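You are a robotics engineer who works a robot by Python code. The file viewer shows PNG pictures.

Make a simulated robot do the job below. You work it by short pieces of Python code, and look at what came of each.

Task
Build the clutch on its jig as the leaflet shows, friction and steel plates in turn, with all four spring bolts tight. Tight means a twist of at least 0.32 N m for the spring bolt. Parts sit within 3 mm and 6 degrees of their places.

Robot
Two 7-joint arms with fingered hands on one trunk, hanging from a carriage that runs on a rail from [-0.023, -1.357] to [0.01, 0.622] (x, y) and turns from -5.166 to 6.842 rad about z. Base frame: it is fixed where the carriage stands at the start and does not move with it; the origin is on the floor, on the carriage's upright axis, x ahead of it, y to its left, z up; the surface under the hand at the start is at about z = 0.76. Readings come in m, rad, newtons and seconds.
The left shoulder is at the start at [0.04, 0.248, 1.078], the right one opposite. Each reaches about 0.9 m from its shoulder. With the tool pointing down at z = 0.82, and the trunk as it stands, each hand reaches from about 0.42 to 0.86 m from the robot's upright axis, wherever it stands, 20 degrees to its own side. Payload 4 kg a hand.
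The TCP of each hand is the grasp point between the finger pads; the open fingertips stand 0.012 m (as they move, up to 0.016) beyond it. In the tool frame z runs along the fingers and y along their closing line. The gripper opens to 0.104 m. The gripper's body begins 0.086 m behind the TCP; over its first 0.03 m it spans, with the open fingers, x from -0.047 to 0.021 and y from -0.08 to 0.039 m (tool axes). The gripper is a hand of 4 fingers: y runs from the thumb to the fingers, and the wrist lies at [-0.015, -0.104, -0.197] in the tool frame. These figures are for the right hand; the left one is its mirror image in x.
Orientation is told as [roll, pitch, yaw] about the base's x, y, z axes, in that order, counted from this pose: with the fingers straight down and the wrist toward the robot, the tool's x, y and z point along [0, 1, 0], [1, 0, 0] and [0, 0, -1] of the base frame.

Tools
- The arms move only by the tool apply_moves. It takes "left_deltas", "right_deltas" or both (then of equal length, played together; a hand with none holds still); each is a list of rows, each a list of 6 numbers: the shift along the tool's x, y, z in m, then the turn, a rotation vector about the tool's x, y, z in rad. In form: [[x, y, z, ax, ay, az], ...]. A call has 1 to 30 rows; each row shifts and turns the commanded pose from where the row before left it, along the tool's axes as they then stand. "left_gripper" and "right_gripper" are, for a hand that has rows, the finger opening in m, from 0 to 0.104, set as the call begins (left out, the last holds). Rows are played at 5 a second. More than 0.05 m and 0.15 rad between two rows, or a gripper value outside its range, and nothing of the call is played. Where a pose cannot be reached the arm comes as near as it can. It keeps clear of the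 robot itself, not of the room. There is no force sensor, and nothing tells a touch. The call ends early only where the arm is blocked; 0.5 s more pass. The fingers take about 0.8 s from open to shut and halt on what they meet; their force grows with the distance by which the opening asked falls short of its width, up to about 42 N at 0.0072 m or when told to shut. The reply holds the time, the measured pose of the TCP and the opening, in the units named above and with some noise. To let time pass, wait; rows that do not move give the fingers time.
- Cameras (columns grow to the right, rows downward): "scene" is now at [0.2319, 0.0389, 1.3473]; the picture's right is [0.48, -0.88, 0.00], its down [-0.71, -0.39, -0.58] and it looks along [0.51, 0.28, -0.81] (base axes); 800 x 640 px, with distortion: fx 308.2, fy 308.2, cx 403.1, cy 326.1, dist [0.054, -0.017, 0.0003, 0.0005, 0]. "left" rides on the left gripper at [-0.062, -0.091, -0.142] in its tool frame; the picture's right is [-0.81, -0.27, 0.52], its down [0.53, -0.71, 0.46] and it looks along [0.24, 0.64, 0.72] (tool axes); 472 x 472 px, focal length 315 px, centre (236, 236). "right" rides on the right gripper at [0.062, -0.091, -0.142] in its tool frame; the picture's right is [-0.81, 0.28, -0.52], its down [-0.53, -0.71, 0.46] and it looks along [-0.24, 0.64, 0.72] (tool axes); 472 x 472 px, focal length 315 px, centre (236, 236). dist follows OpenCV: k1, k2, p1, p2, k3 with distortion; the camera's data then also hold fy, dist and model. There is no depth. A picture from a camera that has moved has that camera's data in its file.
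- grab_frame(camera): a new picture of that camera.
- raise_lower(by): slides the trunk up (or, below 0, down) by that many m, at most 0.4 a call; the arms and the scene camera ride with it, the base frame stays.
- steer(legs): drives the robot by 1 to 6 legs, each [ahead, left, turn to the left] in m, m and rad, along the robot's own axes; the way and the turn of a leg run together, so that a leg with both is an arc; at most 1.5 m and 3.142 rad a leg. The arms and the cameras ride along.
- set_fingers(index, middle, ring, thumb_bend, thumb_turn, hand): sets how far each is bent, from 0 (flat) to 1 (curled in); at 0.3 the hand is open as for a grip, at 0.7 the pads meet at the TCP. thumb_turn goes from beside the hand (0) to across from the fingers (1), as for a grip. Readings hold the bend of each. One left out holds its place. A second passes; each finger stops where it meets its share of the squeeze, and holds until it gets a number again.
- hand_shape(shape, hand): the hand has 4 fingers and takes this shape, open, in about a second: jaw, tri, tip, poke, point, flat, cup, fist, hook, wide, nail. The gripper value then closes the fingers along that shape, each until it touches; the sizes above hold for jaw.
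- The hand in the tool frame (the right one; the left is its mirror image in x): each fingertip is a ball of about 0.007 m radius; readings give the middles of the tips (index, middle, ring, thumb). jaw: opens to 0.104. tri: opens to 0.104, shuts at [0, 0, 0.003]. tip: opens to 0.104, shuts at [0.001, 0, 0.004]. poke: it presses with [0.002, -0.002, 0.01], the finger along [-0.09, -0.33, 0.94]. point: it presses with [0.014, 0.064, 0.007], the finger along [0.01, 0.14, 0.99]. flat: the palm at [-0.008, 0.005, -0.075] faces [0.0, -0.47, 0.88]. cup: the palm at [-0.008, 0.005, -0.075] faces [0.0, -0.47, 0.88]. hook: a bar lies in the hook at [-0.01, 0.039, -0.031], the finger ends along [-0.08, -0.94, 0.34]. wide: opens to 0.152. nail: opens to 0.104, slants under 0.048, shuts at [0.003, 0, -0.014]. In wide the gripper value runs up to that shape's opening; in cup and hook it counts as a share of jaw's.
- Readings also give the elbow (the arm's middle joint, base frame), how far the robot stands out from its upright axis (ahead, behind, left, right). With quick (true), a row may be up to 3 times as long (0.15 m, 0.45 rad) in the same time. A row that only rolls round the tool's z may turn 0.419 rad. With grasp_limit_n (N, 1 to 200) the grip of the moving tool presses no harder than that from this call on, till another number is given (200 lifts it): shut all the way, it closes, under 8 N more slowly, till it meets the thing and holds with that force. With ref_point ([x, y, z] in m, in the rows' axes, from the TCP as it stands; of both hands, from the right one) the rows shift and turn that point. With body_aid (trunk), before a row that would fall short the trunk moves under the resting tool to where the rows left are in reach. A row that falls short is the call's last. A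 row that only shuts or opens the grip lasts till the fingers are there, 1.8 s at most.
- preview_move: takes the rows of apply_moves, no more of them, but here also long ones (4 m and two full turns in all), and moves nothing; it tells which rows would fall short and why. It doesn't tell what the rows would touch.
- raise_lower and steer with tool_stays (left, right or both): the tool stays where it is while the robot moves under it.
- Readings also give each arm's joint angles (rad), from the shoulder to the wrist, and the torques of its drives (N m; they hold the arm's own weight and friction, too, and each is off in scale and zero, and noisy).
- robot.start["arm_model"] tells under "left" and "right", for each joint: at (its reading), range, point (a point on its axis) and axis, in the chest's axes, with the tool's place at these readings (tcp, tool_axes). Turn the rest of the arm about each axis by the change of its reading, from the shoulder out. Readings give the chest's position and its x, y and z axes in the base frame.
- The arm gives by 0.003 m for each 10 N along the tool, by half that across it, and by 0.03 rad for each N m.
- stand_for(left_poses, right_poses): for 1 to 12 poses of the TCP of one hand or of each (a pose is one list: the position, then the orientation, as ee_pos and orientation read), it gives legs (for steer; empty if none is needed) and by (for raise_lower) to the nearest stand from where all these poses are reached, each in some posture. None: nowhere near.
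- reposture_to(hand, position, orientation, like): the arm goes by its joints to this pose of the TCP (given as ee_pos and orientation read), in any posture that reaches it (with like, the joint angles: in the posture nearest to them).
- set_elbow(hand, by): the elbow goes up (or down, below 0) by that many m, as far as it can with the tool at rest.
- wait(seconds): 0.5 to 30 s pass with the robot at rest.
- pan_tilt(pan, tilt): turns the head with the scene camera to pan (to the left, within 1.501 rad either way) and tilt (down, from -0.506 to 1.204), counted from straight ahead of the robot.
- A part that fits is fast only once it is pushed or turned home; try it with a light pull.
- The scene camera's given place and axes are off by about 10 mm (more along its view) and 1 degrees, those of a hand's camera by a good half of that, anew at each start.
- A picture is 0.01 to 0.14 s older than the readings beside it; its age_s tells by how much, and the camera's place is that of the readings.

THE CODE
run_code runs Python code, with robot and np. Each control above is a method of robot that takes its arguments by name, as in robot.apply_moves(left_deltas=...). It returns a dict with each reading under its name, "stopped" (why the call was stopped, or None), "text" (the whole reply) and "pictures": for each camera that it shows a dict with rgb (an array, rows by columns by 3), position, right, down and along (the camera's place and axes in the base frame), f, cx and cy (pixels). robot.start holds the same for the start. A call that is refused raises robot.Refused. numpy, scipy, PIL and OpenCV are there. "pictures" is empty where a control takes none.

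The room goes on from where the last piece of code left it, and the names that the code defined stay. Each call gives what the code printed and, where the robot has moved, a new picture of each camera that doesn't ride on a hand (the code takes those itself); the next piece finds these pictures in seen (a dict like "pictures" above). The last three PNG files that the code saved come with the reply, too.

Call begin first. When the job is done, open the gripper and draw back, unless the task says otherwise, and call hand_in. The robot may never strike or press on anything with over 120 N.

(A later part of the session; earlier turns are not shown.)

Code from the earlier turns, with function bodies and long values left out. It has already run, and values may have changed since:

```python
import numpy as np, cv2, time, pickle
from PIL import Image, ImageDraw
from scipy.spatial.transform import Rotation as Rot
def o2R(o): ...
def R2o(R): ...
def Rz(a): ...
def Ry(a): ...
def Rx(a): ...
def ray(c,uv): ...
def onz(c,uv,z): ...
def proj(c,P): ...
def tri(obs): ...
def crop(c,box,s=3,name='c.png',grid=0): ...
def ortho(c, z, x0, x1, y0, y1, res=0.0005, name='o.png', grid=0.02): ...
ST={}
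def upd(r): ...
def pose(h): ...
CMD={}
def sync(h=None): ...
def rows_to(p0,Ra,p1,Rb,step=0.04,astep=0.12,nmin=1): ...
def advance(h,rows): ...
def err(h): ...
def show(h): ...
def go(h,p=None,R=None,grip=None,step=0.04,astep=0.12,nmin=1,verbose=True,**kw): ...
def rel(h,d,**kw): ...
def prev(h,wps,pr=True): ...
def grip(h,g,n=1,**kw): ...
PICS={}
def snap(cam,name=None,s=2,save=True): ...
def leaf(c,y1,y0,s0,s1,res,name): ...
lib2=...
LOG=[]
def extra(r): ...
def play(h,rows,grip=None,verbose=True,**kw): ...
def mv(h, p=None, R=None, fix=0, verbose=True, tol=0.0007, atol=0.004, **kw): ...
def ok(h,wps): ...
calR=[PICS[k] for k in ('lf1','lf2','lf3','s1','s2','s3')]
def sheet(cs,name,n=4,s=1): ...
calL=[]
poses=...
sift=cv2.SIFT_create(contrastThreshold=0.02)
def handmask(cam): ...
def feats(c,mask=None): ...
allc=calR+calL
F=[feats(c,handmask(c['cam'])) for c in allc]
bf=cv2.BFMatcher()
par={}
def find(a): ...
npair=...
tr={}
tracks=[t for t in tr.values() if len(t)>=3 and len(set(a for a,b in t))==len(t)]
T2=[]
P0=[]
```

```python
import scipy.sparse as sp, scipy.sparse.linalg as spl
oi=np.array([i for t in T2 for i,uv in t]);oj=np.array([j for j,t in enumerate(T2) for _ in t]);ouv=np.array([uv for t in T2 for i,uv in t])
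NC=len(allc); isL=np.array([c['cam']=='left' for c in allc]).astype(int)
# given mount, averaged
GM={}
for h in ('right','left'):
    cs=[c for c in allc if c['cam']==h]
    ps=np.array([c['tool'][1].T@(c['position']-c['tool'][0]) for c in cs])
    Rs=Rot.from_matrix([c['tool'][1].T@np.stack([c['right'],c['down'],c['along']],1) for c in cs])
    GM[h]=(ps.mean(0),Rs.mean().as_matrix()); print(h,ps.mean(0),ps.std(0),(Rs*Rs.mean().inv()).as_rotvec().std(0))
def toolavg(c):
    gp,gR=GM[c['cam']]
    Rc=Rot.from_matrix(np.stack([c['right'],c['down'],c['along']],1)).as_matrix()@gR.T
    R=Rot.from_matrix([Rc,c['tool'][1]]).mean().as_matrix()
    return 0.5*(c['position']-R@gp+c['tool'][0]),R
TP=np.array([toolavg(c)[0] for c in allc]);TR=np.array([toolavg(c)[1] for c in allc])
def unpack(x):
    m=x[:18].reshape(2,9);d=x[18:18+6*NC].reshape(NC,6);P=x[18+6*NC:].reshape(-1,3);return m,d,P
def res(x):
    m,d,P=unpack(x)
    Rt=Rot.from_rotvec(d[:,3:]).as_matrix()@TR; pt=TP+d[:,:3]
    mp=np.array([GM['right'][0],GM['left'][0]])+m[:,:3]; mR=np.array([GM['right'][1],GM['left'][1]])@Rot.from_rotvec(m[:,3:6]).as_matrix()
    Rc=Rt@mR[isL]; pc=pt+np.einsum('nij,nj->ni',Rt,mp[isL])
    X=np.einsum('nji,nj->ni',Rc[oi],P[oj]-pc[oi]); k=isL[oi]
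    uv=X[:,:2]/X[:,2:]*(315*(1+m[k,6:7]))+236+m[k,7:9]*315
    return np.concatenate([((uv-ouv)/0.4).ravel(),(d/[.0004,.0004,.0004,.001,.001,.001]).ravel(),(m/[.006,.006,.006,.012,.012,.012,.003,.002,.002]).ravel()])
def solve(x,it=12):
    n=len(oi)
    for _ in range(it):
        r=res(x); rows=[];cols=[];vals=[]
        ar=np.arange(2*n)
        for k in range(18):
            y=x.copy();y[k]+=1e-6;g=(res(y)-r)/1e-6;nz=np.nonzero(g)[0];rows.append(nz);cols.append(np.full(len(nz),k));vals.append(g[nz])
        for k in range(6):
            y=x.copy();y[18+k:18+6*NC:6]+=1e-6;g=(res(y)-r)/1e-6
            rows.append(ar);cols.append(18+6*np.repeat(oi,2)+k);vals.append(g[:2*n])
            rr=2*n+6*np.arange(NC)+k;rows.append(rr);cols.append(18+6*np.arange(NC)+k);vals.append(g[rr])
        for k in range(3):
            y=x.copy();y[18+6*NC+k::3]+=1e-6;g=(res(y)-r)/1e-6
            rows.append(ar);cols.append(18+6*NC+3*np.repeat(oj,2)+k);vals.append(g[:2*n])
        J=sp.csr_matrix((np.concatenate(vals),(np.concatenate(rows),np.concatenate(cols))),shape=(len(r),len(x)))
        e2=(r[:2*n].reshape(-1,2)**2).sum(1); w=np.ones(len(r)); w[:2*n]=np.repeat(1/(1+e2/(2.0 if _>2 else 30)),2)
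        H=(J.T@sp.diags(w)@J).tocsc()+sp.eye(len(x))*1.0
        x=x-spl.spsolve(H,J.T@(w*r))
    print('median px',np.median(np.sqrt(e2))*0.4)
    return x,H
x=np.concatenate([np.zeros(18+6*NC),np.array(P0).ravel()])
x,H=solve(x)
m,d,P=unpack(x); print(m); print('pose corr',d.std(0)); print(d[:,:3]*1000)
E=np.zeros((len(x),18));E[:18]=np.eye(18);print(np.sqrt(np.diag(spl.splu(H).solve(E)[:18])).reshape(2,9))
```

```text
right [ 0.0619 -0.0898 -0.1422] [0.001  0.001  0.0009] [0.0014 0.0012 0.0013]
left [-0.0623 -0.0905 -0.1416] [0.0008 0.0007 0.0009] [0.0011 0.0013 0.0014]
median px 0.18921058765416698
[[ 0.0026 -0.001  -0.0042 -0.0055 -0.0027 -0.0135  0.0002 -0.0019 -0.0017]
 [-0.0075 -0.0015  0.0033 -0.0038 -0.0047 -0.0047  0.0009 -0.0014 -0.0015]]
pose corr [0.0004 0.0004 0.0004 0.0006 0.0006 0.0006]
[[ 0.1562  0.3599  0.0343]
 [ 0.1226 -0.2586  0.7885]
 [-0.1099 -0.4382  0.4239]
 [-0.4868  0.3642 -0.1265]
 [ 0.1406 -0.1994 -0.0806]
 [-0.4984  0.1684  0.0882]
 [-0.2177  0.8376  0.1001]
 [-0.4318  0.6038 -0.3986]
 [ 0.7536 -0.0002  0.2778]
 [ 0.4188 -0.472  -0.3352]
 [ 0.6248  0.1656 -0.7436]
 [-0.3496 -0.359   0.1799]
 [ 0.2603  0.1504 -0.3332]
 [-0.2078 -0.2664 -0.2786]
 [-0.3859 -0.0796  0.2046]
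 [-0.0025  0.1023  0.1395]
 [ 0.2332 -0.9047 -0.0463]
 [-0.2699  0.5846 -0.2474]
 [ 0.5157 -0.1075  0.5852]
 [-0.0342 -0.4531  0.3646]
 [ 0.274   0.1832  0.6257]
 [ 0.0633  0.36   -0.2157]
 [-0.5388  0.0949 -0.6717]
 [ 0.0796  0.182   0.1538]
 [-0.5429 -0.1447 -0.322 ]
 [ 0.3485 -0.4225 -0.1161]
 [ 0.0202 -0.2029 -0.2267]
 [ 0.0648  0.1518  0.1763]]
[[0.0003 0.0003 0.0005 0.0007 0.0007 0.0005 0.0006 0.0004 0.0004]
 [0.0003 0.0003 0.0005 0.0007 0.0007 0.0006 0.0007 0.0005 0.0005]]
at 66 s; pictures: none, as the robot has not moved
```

```python
MOUNT={}
for k,h in enumerate(('right','left')):
    MOUNT[h]=(GM[h][0]+m[k,:3],GM[h][1]@Rot.from_rotvec(m[k,3:6]).as_matrix(),315*(1+m[k,6]),236+315*m[k,7],236+315*m[k,8])
def mkcam(h,pt,Rt,rgb=None):
    mp,mR,f,cx,cy=MOUNT[h];Rc=Rt@mR
    return dict(rgb=rgb,position=pt+Rt@mp,right=Rc[:,0],down=Rc[:,1],along=Rc[:,2],f=f,cx=cx,cy=cy,cam=h,tool=(pt,Rt))
CC=[mkcam(c['cam'],TP[i]+d[i,:3],Rot.from_rotvec(d[i,3:]).as_matrix()@TR[i],c['rgb']) for i,c in enumerate(allc)]
rr=res(x)[:2*len(oi)].reshape(-1,2)*0.4; e=np.linalg.norm(rr,axis=1)
cnt=np.bincount(oj); me=np.bincount(oj,e)/cnt
goodP=(cnt>=4)&(me<0.4)
MAPP=P.copy()
print(goodP.sum())
Q=P[goodP]
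for nm,(x0,x1,y0,y1) in dict(t1=(0.78,0.87,0.0,0.5),t2=(0.47,0.57,0.33,0.5),matR=(0.5,0.76,0.02,0.3),matL=(0.52,0.9,0.56,0.95),jig=(0.59,0.74,0.35,0.5),tR=(0.5,0.78,-0.15,0)).items():
    q=Q[(Q[:,0]>x0)&(Q[:,0]<x1)&(Q[:,1]>y0)&(Q[:,1]<y1)]
    print(nm,len(q),np.round(np.percentile(q[:,2],[5,15,25,50,75,90]),4) if len(q) else '')
pickle.dump((MOUNT,GM),open('mount.pkl','wb'))
def multi(cs,P,half,name,n=4,size=400,draw=None):
    # zoomed crops about a point
    out=[]
    for k,c in cs:
        uv=proj(c,P); dd=(np.array(P)-c['position'])@c['along']; hw=half*c['f']/dd
        if dd<0.03 or not(0<uv[0]<c['rgb'].shape[1] and 0<uv[1]<c['rgb'].shape[0]): continue
        s=size/(2*hw); M=np.array([[s,0,size/2-uv[0]*s],[0,s,size/2-uv[1]*s]])
        im=cv2.warpAffine(c['rgb'],M,(size,size),flags=cv2.INTER_CUBIC)
        im=np.clip(255*(im/255.)**0.75,0,255).astype(np.uint8)
        if draw:
            for L in draw:
                q=proj(c,np.atleast_2d(L))*s+M[:,2]
                if len(q)==1: cv2.drawMarker(im,tuple(int(round(v)) for v in q[0]),(0,255,0),cv2.MARKER_CROSS,8)
                else: cv2.polylines(im,[np.round(q*16).astype(np.int32)],False,(0,255,0),1,cv2.LINE_AA,4)
        cv2.putText(im,'%s c(%.1f,%.1f) x%.2f'%(k,uv[0],uv[1],s),(3,14),0,0.45,(0,255,255),1)
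        out.append(im)
    n=min(n,len(out))
    while len(out)%n: out.append(np.zeros_like(out[0]))
    Image.fromarray(np.vstack([np.hstack(out[i:i+n]) for i in range(0,len(out),n)])).save(name)
def circ(cx,cy,z,r,n=48):
    a=np.linspace(0,2*np.pi,n+1);return np.stack([cx+r*np.cos(a),cy+r*np.sin(a),np.full(n+1,z)],1)
def S(*ks): return [(k,CC[k]) for k in ks]
multi(S(5,6,7,8,9,10,16,17,18,19,20,21),[0.655,0.43,0.79],0.05,'a.png')
```

```text
1226
t1 12 [0.7574 0.7593 0.7595 0.76   0.7613 0.762 ]
t2 0 
matR 38 [0.7687 0.7753 0.7793 0.7874 0.8112 0.8124]
matL 55 [0.7714 0.7732 0.7747 0.7788 0.7844 0.788 ]
jig 4 [0.7698 0.7714 0.7729 0.7949 0.8157 0.8159]
tR 6 [0.7589 0.7607 0.7619 0.7631 0.7667 0.7701]
at 66 s; pictures: a.png
```

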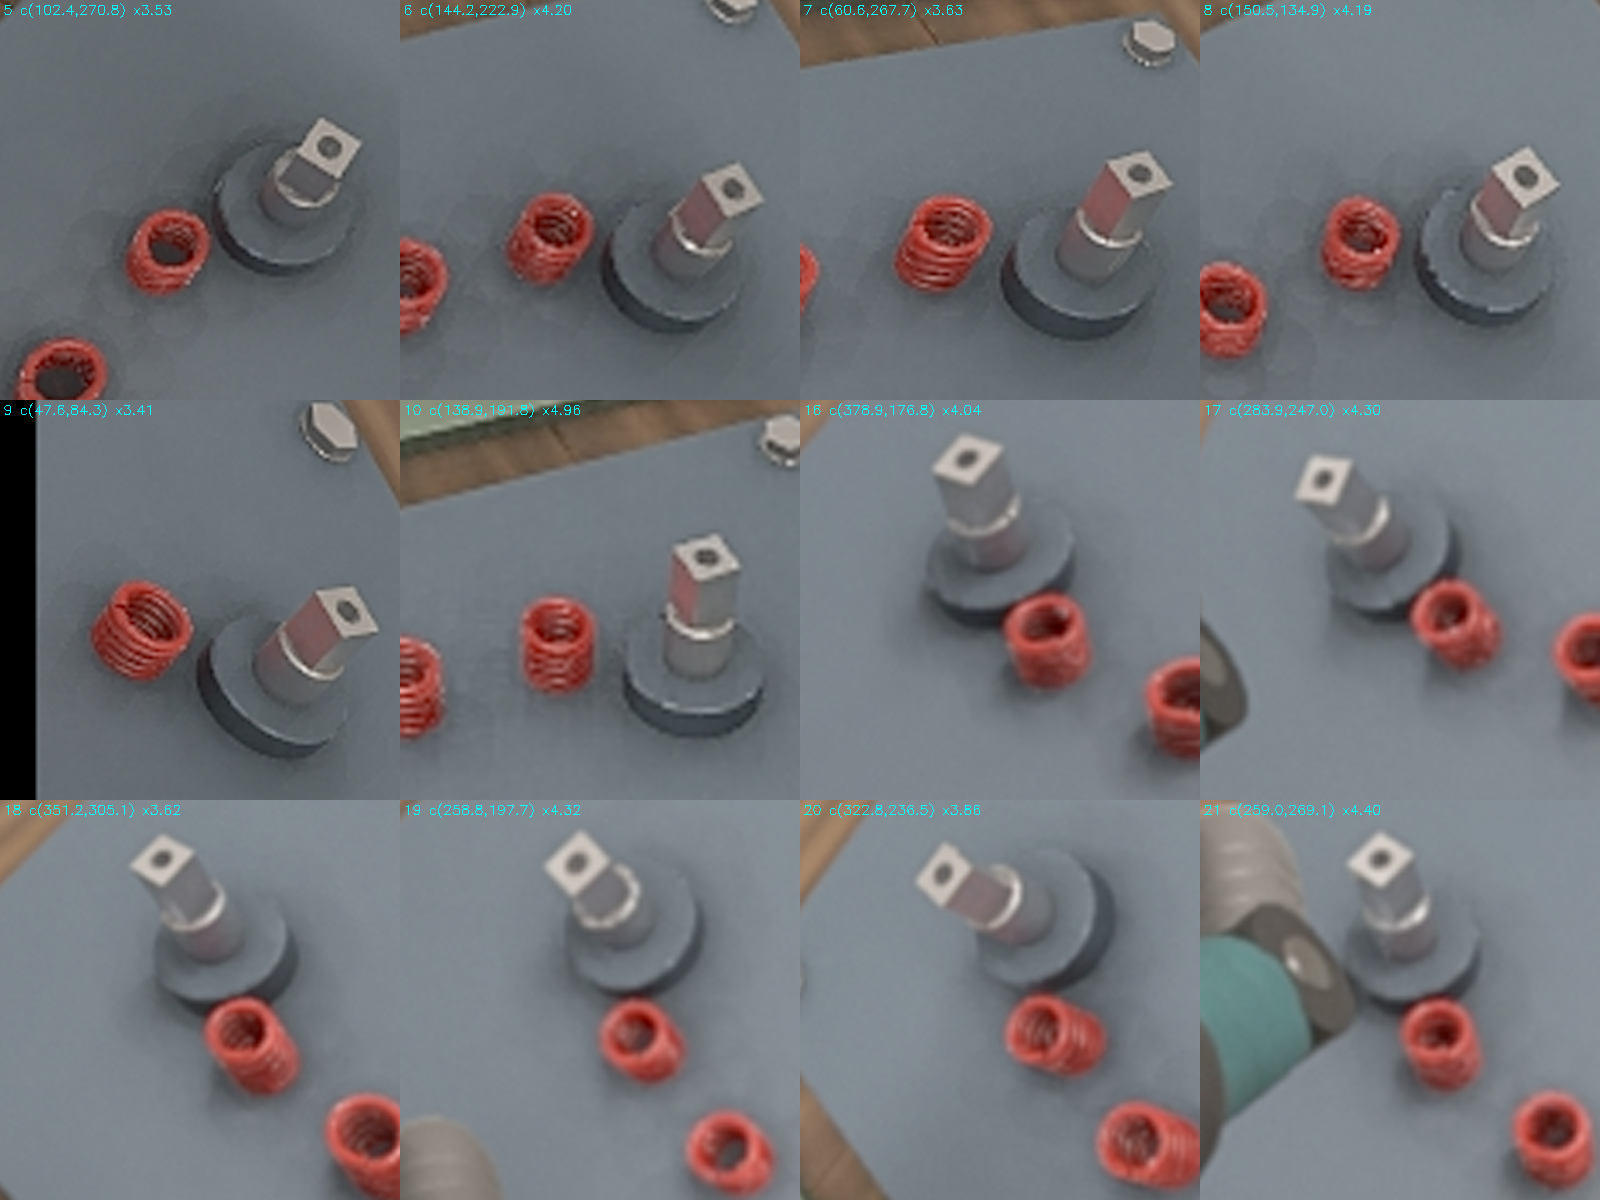

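```python
lib3=r'''
from scipy.optimize import least_squares, minimize
from scipy.ndimage import map_coordinates, gaussian_filter
SHEET=[]
def multi(cs,P,half,name,n=4,size=400,draw=None,gamma=0.75):
    out=[];SHEET.clear()
    for k,c in cs:
        uv=proj(c,P); dd=(np.array(P)-c['position'])@c['along']; hw=half*c['f']/dd
        if dd<0.03 or not(0<uv[0]<c['rgb'].shape[1] and 0<uv[1]<c['rgb'].shape[0]): continue
        s=size/(2*hw); M=np.array([[s,0,size/2-uv[0]*s],[0,s,size/2-uv[1]*s]])
        im=cv2.warpAffine(c['rgb'],M,(size,size),flags=cv2.INTER_CUBIC)
        im=np.clip(255*(im/255.)**gamma,0,255).astype(np.uint8)
        if draw:
            for L in draw:
                q=proj(c,np.atleast_2d(L))*s+M[:,2]
                if len(q)==1: cv2.drawMarker(im,tuple(int(round(v)) for v in q[0]),(0,255,0),cv2.MARKER_CROSS,8)
                else:
                    for a in q: cv2.circle(im,tuple(int(round(v*16)) for v in np.clip(a,-5000,5000)),14,(0,255,0),-1,cv2.LINE_AA,4)
        cv2.putText(im,'%s'%(k,),(3,14),0,0.45,(0,255,255),1)
        out.append(im);SHEET.append((c,M))
    n=min(n,len(out)); SHEET.append((n,size))
    while len(out)%n: out.append(np.zeros_like(out[0]))
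    Image.fromarray(np.vstack([np.hstack(out[i:i+n]) for i in range(0,len(out),n)])).save(name)
    SHEETS[name]=list(SHEET)
SHEETS={}
def unsheet(XY,name='a.png'):
    sh=SHEETS[name];n,size=sh[-1];i=int(XY[1]//size)*n+int(XY[0]//size);c,M=sh[i]
    return c,(np.array([XY[0]%size,XY[1]%size])-M[:,2])/M[0,0]
def clicks(L,name='a.png'):
    P,e=tri([unsheet(x,name) for x in L]); print(P,'res',np.abs(e).max()); return P
def clickz(XY,z,name='a.png'):
    c,uv=unsheet(XY,name); return onz(c,uv,z)
def circ(cx,cy,z,r,n=36):
    a=np.linspace(0,2*np.pi,n+1);return np.stack([cx+r*np.cos(a),cy+r*np.sin(a),np.full(n+1,z)],1)
def seg(a,b,n=8): return np.linspace(a,b,n)
def poly(cx,cy,z,r,k,a0,n=5):
    v=[np.array([cx+r*np.cos(a0+2*np.pi*i/k),cy+r*np.sin(a0+2*np.pi*i/k),z]) for i in range(k+1)]
    return np.vstack([seg(v[i],v[i+1],n) for i in range(k)])
def smooth(c):
    if '_g' not in c: c['_g']=gaussian_filter(np.sqrt(c['rgb'].astype(float)/255),(0.6,0.6,0))
    return c['_g']
def samp(c,uv):
    g=smooth(c); return np.stack([map_coordinates(g[...,k],[uv[...,1],uv[...,0]],order=1,mode='nearest') for k in range(3)],-1)
def edgefit(cs,model,x0,free=None,rng=(3,2,1.5,1.2),thr=0.02,pr=True,prior=None):
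    # model(x,c) -> (points, tangents); pulls each to the nearest strong edge
    x=np.array(x0,float); free=list(range(len(x))) if free is None else free
    for R_ in rng:
        obs=[]
        for c in cs:
            Pm,T=model(x,c); uv=proj(c,Pm); t=proj(c,Pm+T*1e-4)-uv; t/=np.linalg.norm(t,axis=1,keepdims=True)+1e-12; nrm=np.stack([-t[:,1],t[:,0]],1)
            s=np.arange(-R_-0.5,R_+0.51,0.25); Qs=uv[:,None]+nrm[:,None]*s[None,:,None]
            g=np.linalg.norm(samp(c,Qs+nrm[:,None]*0.5)-samp(c,Qs-nrm[:,None]*0.5),axis=-1)
            k=(g*np.exp(-0.5*(s/(1.5*R_))**2)).argmax(1); ii=np.arange(len(k))
            okk=(k>0)&(k<len(s)-1)&(g[ii,k]>thr)&(uv.min(1)>3)&(uv[:,0]<c['rgb'].shape[1]-4)&(uv[:,1]<c['rgb'].shape[0]-4)
            if 'mask' in c: okk&=c['mask'][np.clip(uv[:,1].astype(int),0,471),np.clip(uv[:,0].astype(int),0,471)]>0
            k=np.clip(k,1,len(s)-2); a,b,cc=g[ii,k-1],g[ii,k],g[ii,k+1]; off=s[k]+0.25*np.clip(0.5*(a-cc)/(a-2*b+cc-1e-9),-1,1)
            obs.append((c,okk,uv+nrm*off[:,None],nrm,x.copy()))
        def f(y):
            z=x.copy();z[free]=y
            r=[((proj(c,model(z,c)[0])-q)*n).sum(1)[o] for c,o,q,n,_ in obs]
            if prior is not None: r.append((z-np.array(x0))/np.array(prior))
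            return np.concatenate(r)
        so=least_squares(f,x[free],loss='cauchy',f_scale=0.4,x_scale=1e-3); x[free]=so.x
    if pr: print('fit',np.round(x,4),'n',len(so.fun),'med',np.round(np.median(np.abs(so.fun)),2))
    return x
def mcirc(n=40):
    a=np.linspace(0,2*np.pi,n,endpoint=False);u=np.stack([np.cos(a),np.sin(a),0*a],1);t=np.stack([-np.sin(a),np.cos(a),0*a],1)
    return lambda x,c:(x[:3]+u*x[3],t)
def mpoly(k,n=5):
    def mm(x,c):
        a=x[4]+2*np.pi*np.arange(k+1)/k; v=x[:3]+x[3]*np.stack([np.cos(a),np.sin(a),0*a],1); s=np.linspace(0.2,0.8,n)[None,:,None]
        d=(v[1:]-v[:-1]); return (v[:-1,None]+d[:,None]*s).reshape(-1,3),np.repeat(d/np.linalg.norm(d,axis=1,keepdims=True),n,0)
    return mm
'''
open('lib3.py','w').write(lib3); exec(lib3)
for c in CC: c['mask']=handmask(c['cam'])
multi(S(5,6,7,8,9,10,16,17,18,19,20,21),[0.655,0.43,0.79],0.05,'a.png')
top=clicks([(329,146),(733,188),(1141,174),(1526,176),(347,611),(707,557),(966,459),(1324,480),(161,859),(577,862),(943,874),(1380,859)])
cs=[CC[k] for k in (5,6,7,8,9,10,14,16,17,18,19,20,21)]
bore=edgefit(cs,mcirc(),[*top,0.003])
sq=edgefit(cs,mpoly(4),[*top,0.0085,np.pi/4])
col=edgefit(cs,mcirc(),[top[0],top[1],0.778,0.018])
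sh=edgefit(cs,mcirc(),[top[0],top[1],0.796,0.0085])
sp1=clicks([(175,239),(557,222),(953,222),(1363,226),(150,615),(559,624)]); sp1=edgefit(cs[:7],mcirc(),[*sp1,0.009])
multi(S(5,6,7,8,9,10,16,18),[0.655,0.43,0.79],0.045,'a.png',draw=[circ(*bore,n=12),poly(*sq[:4],4,sq[4]),circ(*col),circ(*sh,n=16),circ(*sp1,n=16),circ(top[0],top[1],0.768,col[3])])
```

```text
[0.6722 0.4114 0.8154] res 0.3
fit [0.6721 0.4114 0.8156 0.0028] n 480 med 0.22
fit [0.6722 0.4114 0.8154 0.0085 0.7643] n 240 med 0.13
fit [0.6722 0.4113 0.778  0.0177] n 375 med 0.26
fit [0.6721 0.4114 0.7964 0.0087] n 390 med 0.21
[0.6443 0.4302 0.7858] res 1.0
fit [0.6437 0.4296 0.7867 0.0064] n 274 med 0.28
at 66 s; pictures: a.png
```

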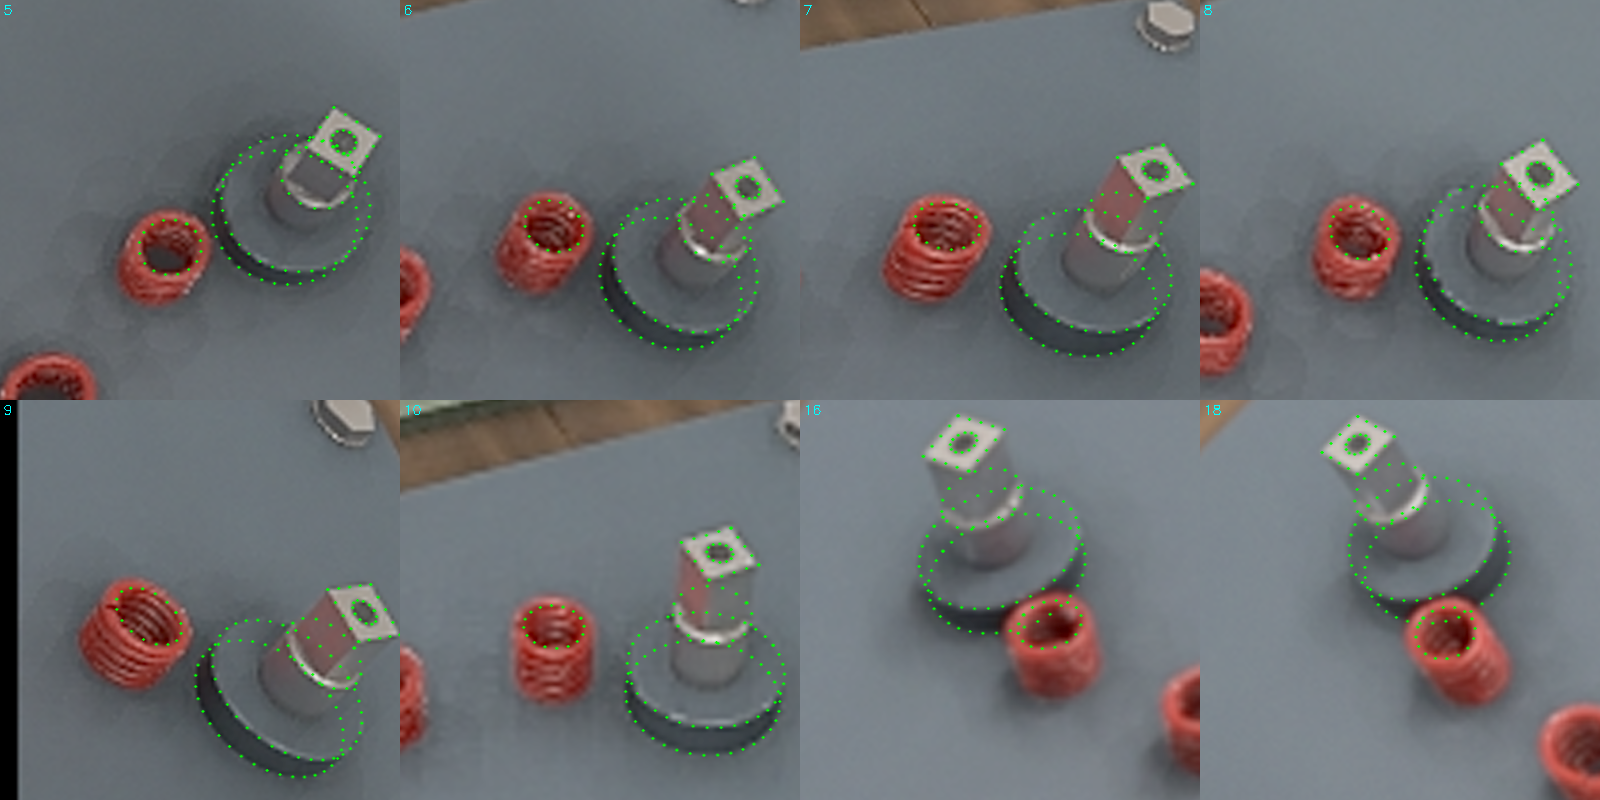

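```python
JX,JY=0.6722,0.4114
multi(S(4,8,9,10,11,12,17,21),[0.55,0.245,0.775],0.055,'a.png')
multi(S(1,2,3,6,7,11,12,17),[0.825,0.175,0.77],0.05,'b.png')
multi(S(5,6,8,10,17,19,20,21),[0.535,0.42,0.775],0.03,'c.png')
```

```text
at 66 s; pictures: a.png, b.png, c.png
```

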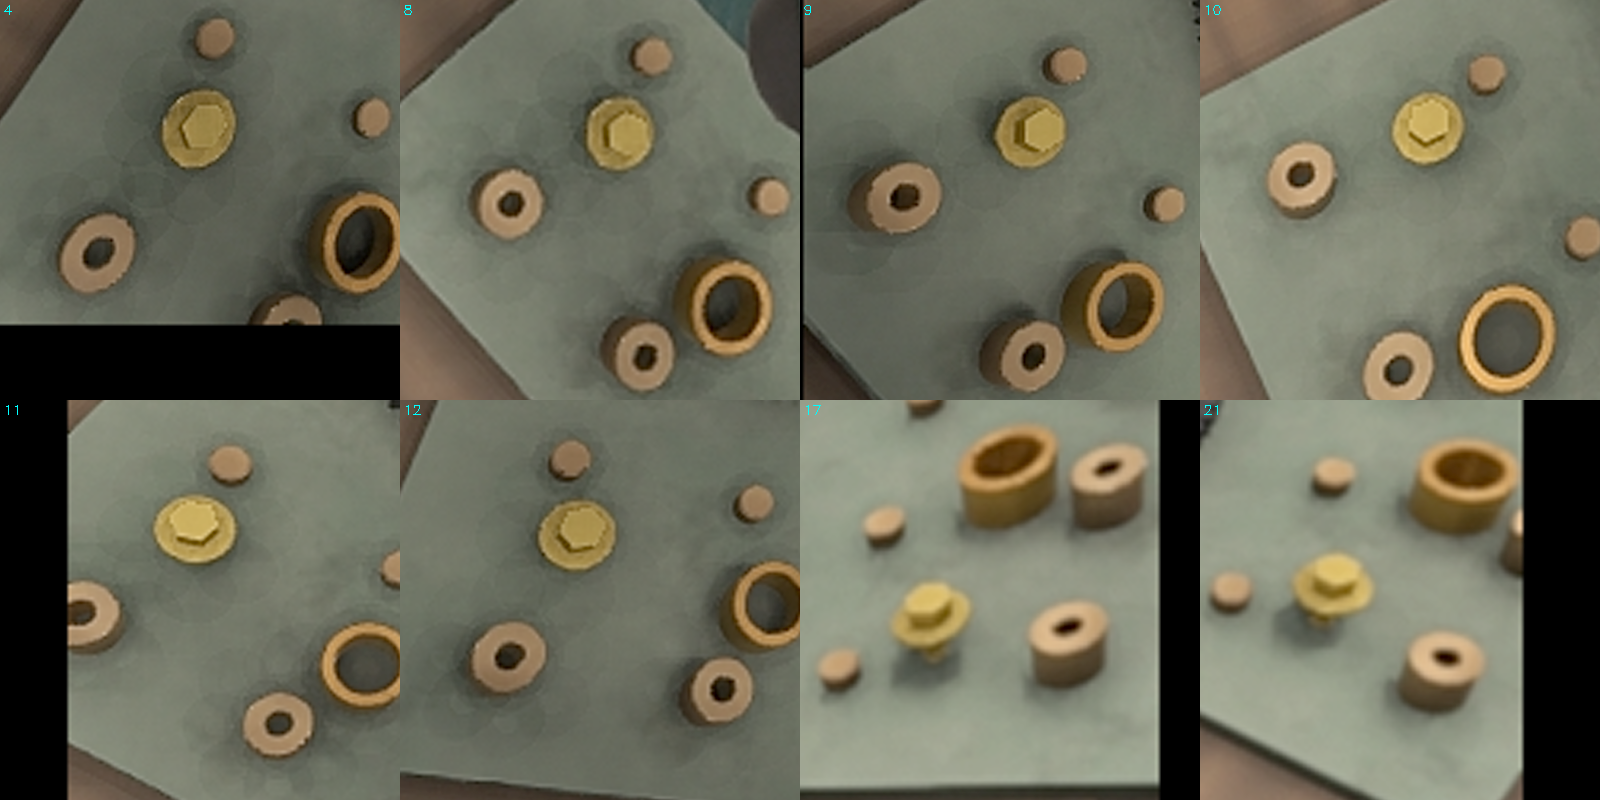

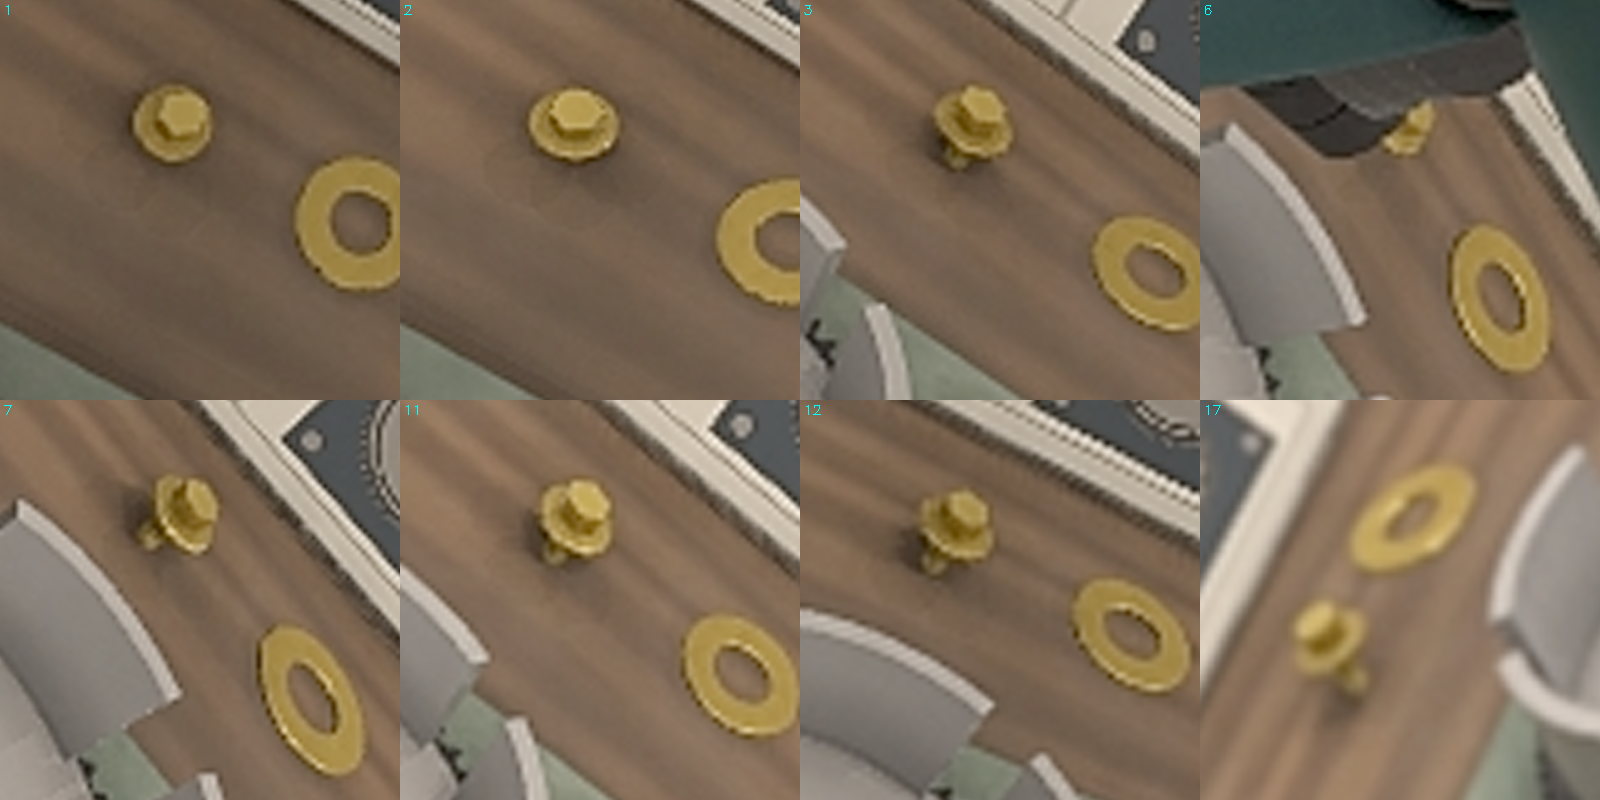

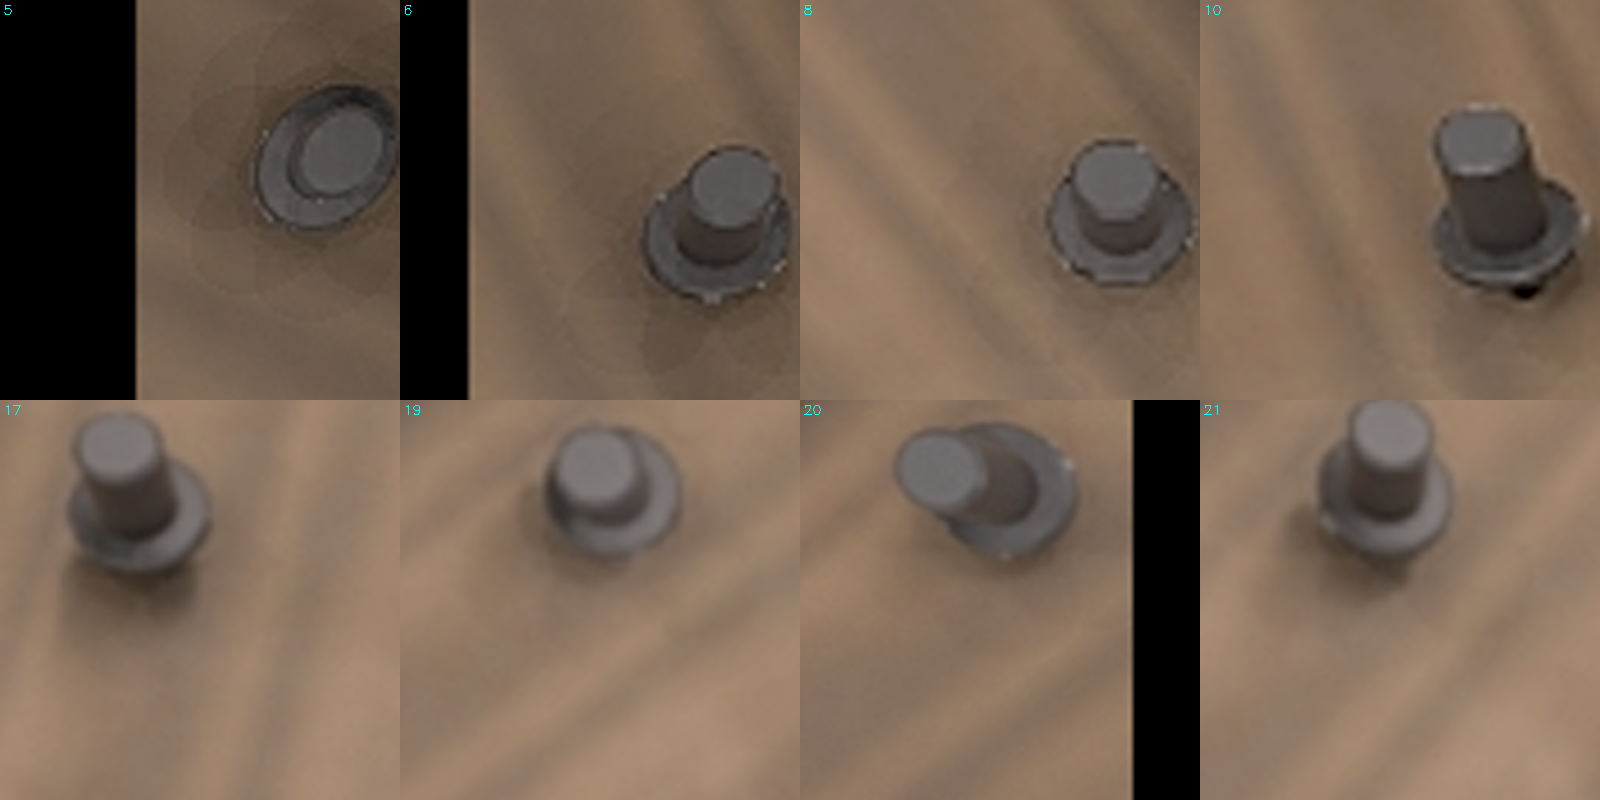

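```python
def C(*ks): return [CC[k] for k in ks]
OB={}
print('boltA'); p=clicks([(203,125),(628,130),(1041,128),(1428,120),(195,519),(582,527),(929,596),(1337,570)]); cs=C(4,8,9,10,11,12,17,21)
OB['boltA']=edgefit(cs,mcirc(),[p[0],p[1],p[2]-0.006,0.01]); print(edgefit(cs,mpoly(6),[*p,0.0058,0.3]))
print('bush'); p=clicks([(361,242),(731,306),(1124,307),(1508,339),(368,666),(772,603),(1008,458),(1469,466)])
OB['bush']=edgefit(cs,mcirc(),[*p,0.0125]); edgefit(cs,mcirc(),[*p,0.009])
print('holder'); p=clicks([(97,252),(511,202),(905,197),(1302,173),(510,656),(1069,627),(1446,656)]); OB['hold1']=p
p=clicks([(645,356),(1032,355),(1398,370),(279,723),(722,689),(1108,467)]); OB['hold2']=p
p=clicks([(215,38),(653,56),(1068,64),(1487,72),(231,464),(571,458),(839,665),(1232,590)]); OB['peg1']=p
cs=C(1,2,3,7,11,12,17)
print('boltD'); p=clicks([(182,113),(574,106),(983,103),(199,500),(590,498),(966,507),(1316,619)],'b.png'); OB['boltD']=edgefit(cs,mcirc(),[p[0],p[1],p[2]-0.006,0.01])
print('washer'); p=clicks([(360,222),(1154,272),(1500,298),(311,700),(741,675),(1131,634),(1412,517)],'b.png'); cs=C(1,2,3,6,7,11,12,17); OB['washer']=edgefit(cs,mcirc(),[*p,0.017]); edgefit(cs,mcirc(),[*p,0.009])
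print('pusher'); p=clicks([(342,150),(735,186),(1115,180),(1479,138),(118,447),(596,466),(939,470),(1391,432)],'c.png'); cs=C(5,6,8,10,17,19,20,21); OB['pushtop']=edgefit(cs,mcirc(),[*p,0.006]); OB['pushfl']=edgefit(cs,mcirc(),[p[0],p[1],p[2]-0.016,0.01])
multi(S(0,1,2,3,4,8,9,10,11,12,13,17),[0.69,0.10,0.775],0.075,'a.png')
multi(S(1,3,6,11,12,13),[0.695,0.235,0.79],0.085,'b.png',n=3,size=560)
multi(S(3,8,9,11,12,13,2,1),[0.555,0.055,0.78],0.03,'c.png')
```

```text
boltA
[0.5643 0.2563 0.7899] res 0.8
fit [0.5643 0.2561 0.783  0.0094] n 316 med 0.21
fit [ 0.5643  0.2561  0.7898  0.0058 -0.1387] n 233 med 0.17
[ 0.5643  0.2561  0.7898  0.0058 -0.1387]
bush
[0.5553 0.1989 0.7827] res 1.0
fit [0.5556 0.1989 0.7825 0.0117] n 283 med 0.22
fit [0.5556 0.1989 0.7829 0.0088] n 320 med 0.24
holder
[0.5316 0.2638 0.7824] res 0.5
[0.5306 0.2089 0.7822] res 0.4
[0.5876 0.2627 0.774 ] res 0.3
boltD
[0.837  0.1911 0.782 ] res 0.7
fit [0.8372 0.1908 0.7742 0.0096] n 258 med 0.17
washer
[0.845  0.1335 0.7608] res 0.3
fit [0.8452 0.1333 0.761  0.0178] n 307 med 0.2
fit [0.845  0.1334 0.7611 0.0088] n 320 med 0.17
pusher
[0.5457 0.4075 0.7987] res 0.5
fit [0.5458 0.4073 0.7993 0.0059] n 316 med 0.39
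fit [0.546  0.4073 0.7773 0.0096] n 289 med 0.4
at 66 s; pictures: a.png, b.png, c.png
```

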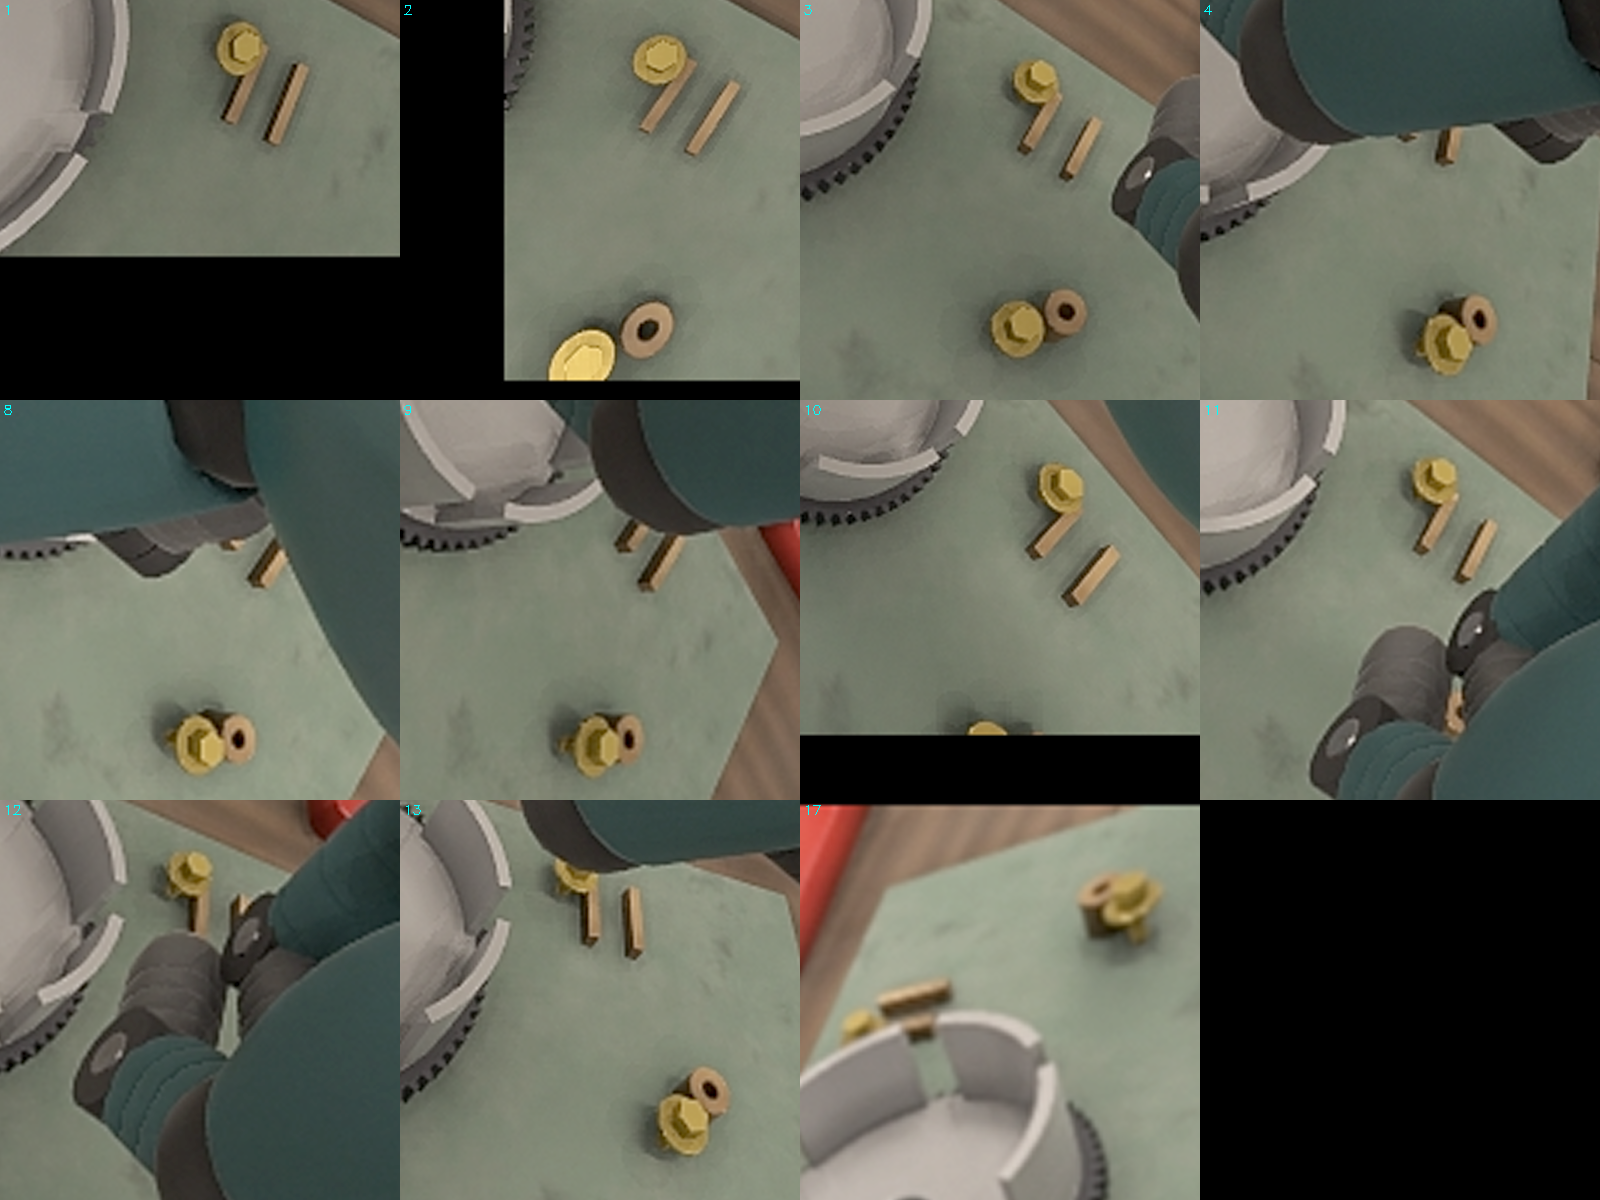

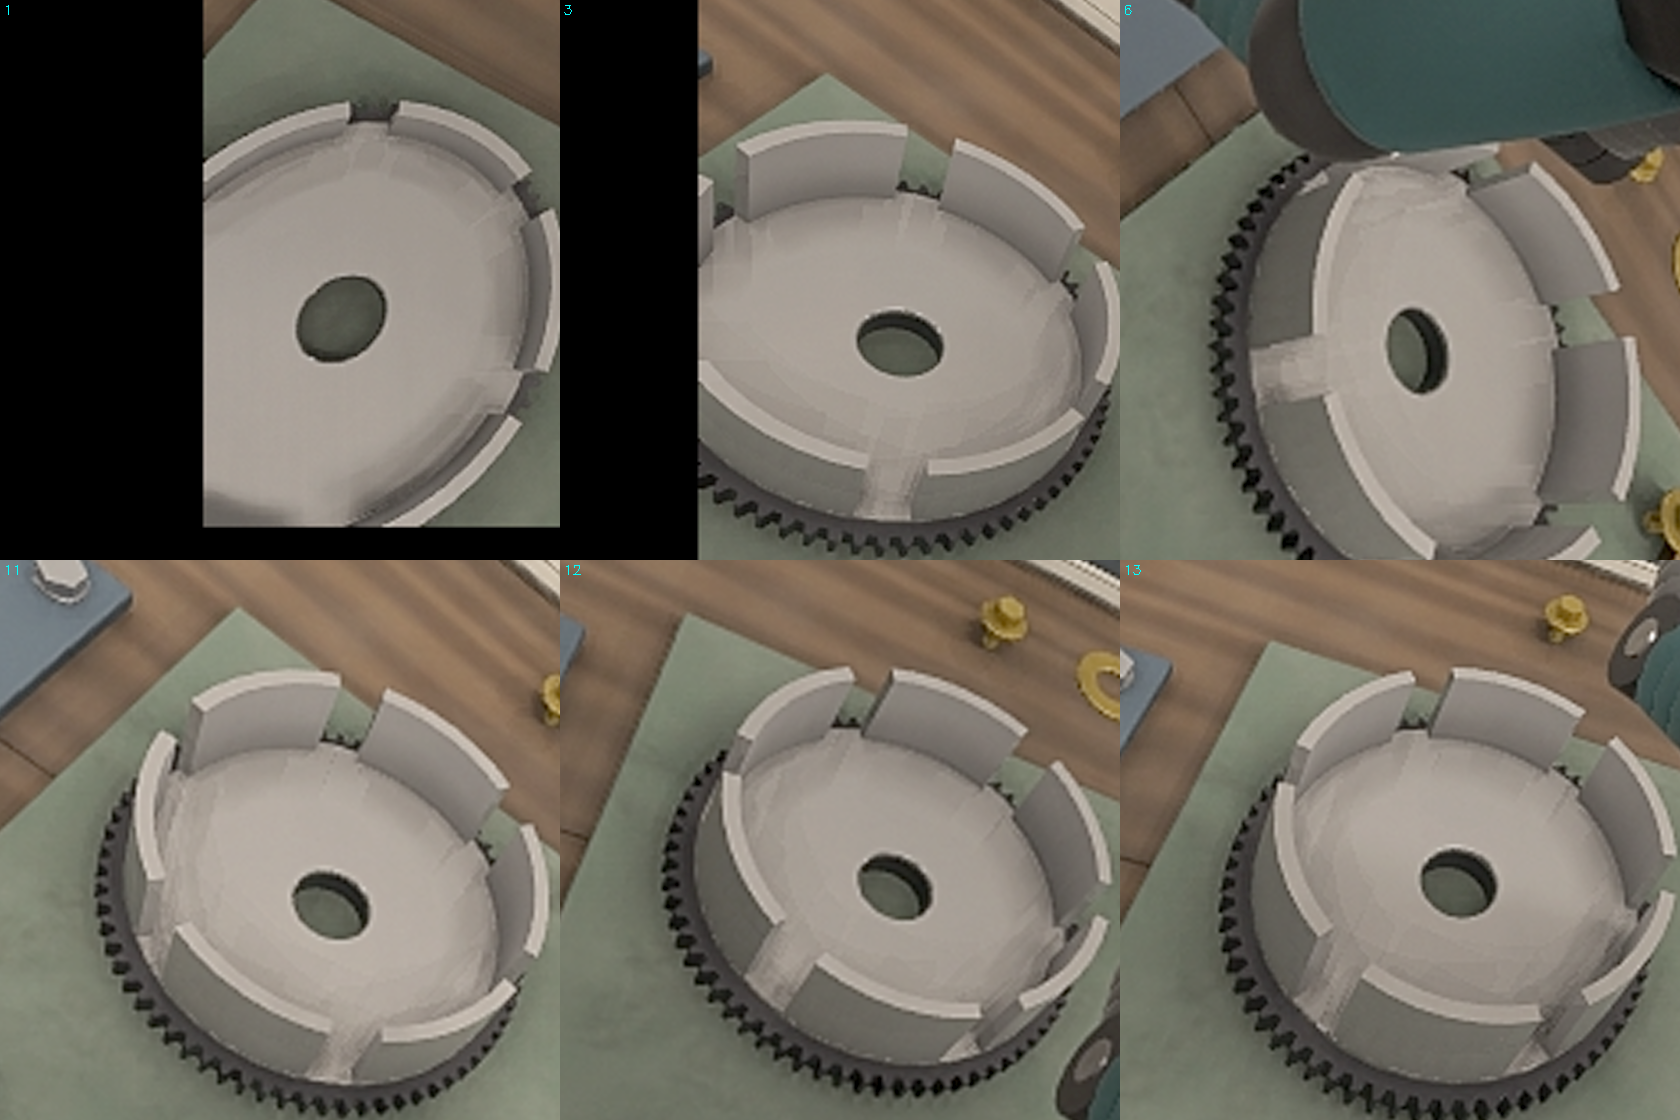

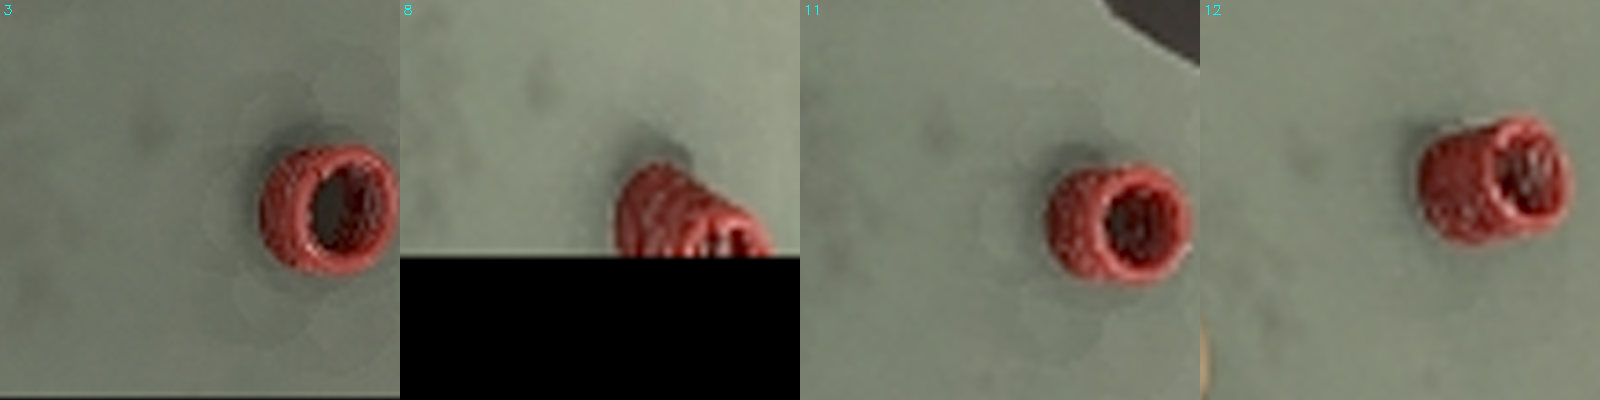

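```python
print('boltC'); p=clicks([(245,46),(662,55),(1041,75),(1065,481),(1439,474),(194,866)]); OB['boltC']=edgefit(C(1,2,3,10,11,12),mcirc(),[p[0],p[1],p[2]-0.007,0.0095])
print('boltB'); p=clicks([(584,362),(1021,325),(1453,345),(207,749),(607,747),(689,1118),(1131,884)]); OB['boltB']=edgefit(C(3,4,8,9,13),mcirc(),[p[0],p[1],p[2]-0.007,0.0095])
OB['hold5']=clicks([(648,329),(1066,311),(1479,319),(238,739),(709,1090)])
OB['spr3']=clicks([(344,211),(1139,223),(1530,174)],'c.png')
print('basket'); p=clicks([(341,318),(900,343),(1418,351),(331,904),(895,886),(1459,882)],'b.png'); cs=C(0,1,3,4,6,7,9,11,12,13,14)
OB['bhole']=edgefit(cs,mcirc(),[*p,0.012])
a=clicks([(350,101),(907,124),(1620,287),(341,673),(1027,731),(1583,712)],'b.png')
b=clicks([(400,100),(956,139),(1635,338),(386,688),(1058,761),(1615,737)],'b.png')
print(np.linalg.norm(a[:2]-p[:2]),np.linalg.norm(b[:2]-p[:2]),np.arctan2(*(a-p)[1::-1]),np.arctan2(*(b-p)[1::-1]),np.linalg.norm(a-b))
edgefit(cs,mcirc(90),[p[0],p[1],a[2],0.0655],rng=(1.5,1.2,1)); edgefit(cs,mcirc(90),[p[0],p[1],a[2],0.061],rng=(1.5,1.2,1))
edgefit(cs,mcirc(90),[p[0],p[1],p[2],0.0655],rng=(1.5,1.2,1))
multi(S(5,6,10,15,17,23,26,27,24),[0.85,0.655,0.79],0.07,'a.png',n=3,size=500)
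multi(S(7,10,23,24,25,27),[0.90,0.845,0.775],0.07,'b.png',n=3,size=500)
```

```text
boltC
[0.7406 0.1115 0.7866] res 0.9
fit [0.7399 0.1112 0.7825 0.0094] n 213 med 0.25
boltB
[0.6464 0.0756 0.7882] res 0.9
fit [0.6473 0.0747 0.7823 0.0095] n 193 med 0.19
[0.6612 0.0615 0.7819] res 0.3
[0.5604 0.0356 0.7873] res 0.2
basket
[0.6933 0.2131 0.7795] res 0.3
fit [0.6935 0.213  0.7788 0.012 ] n 390 med 0.18
[0.702  0.2227 0.8653] res 48.5
[0.7042 0.2116 0.8625] res 52.7
0.013032515374543899 0.011048185500790906 0.8340960840932623 -0.13471734077332967 0.01168198832967481
fit [0.6913 0.2145 0.8669 0.0655] n 193 med 0.65
fit [0.6927 0.2131 0.8655 0.0612] n 217 med 0.69
fit [0.6914 0.2136 0.7808 0.0653] n 499 med 0.64
at 66 s; pictures: a.png, b.png
```

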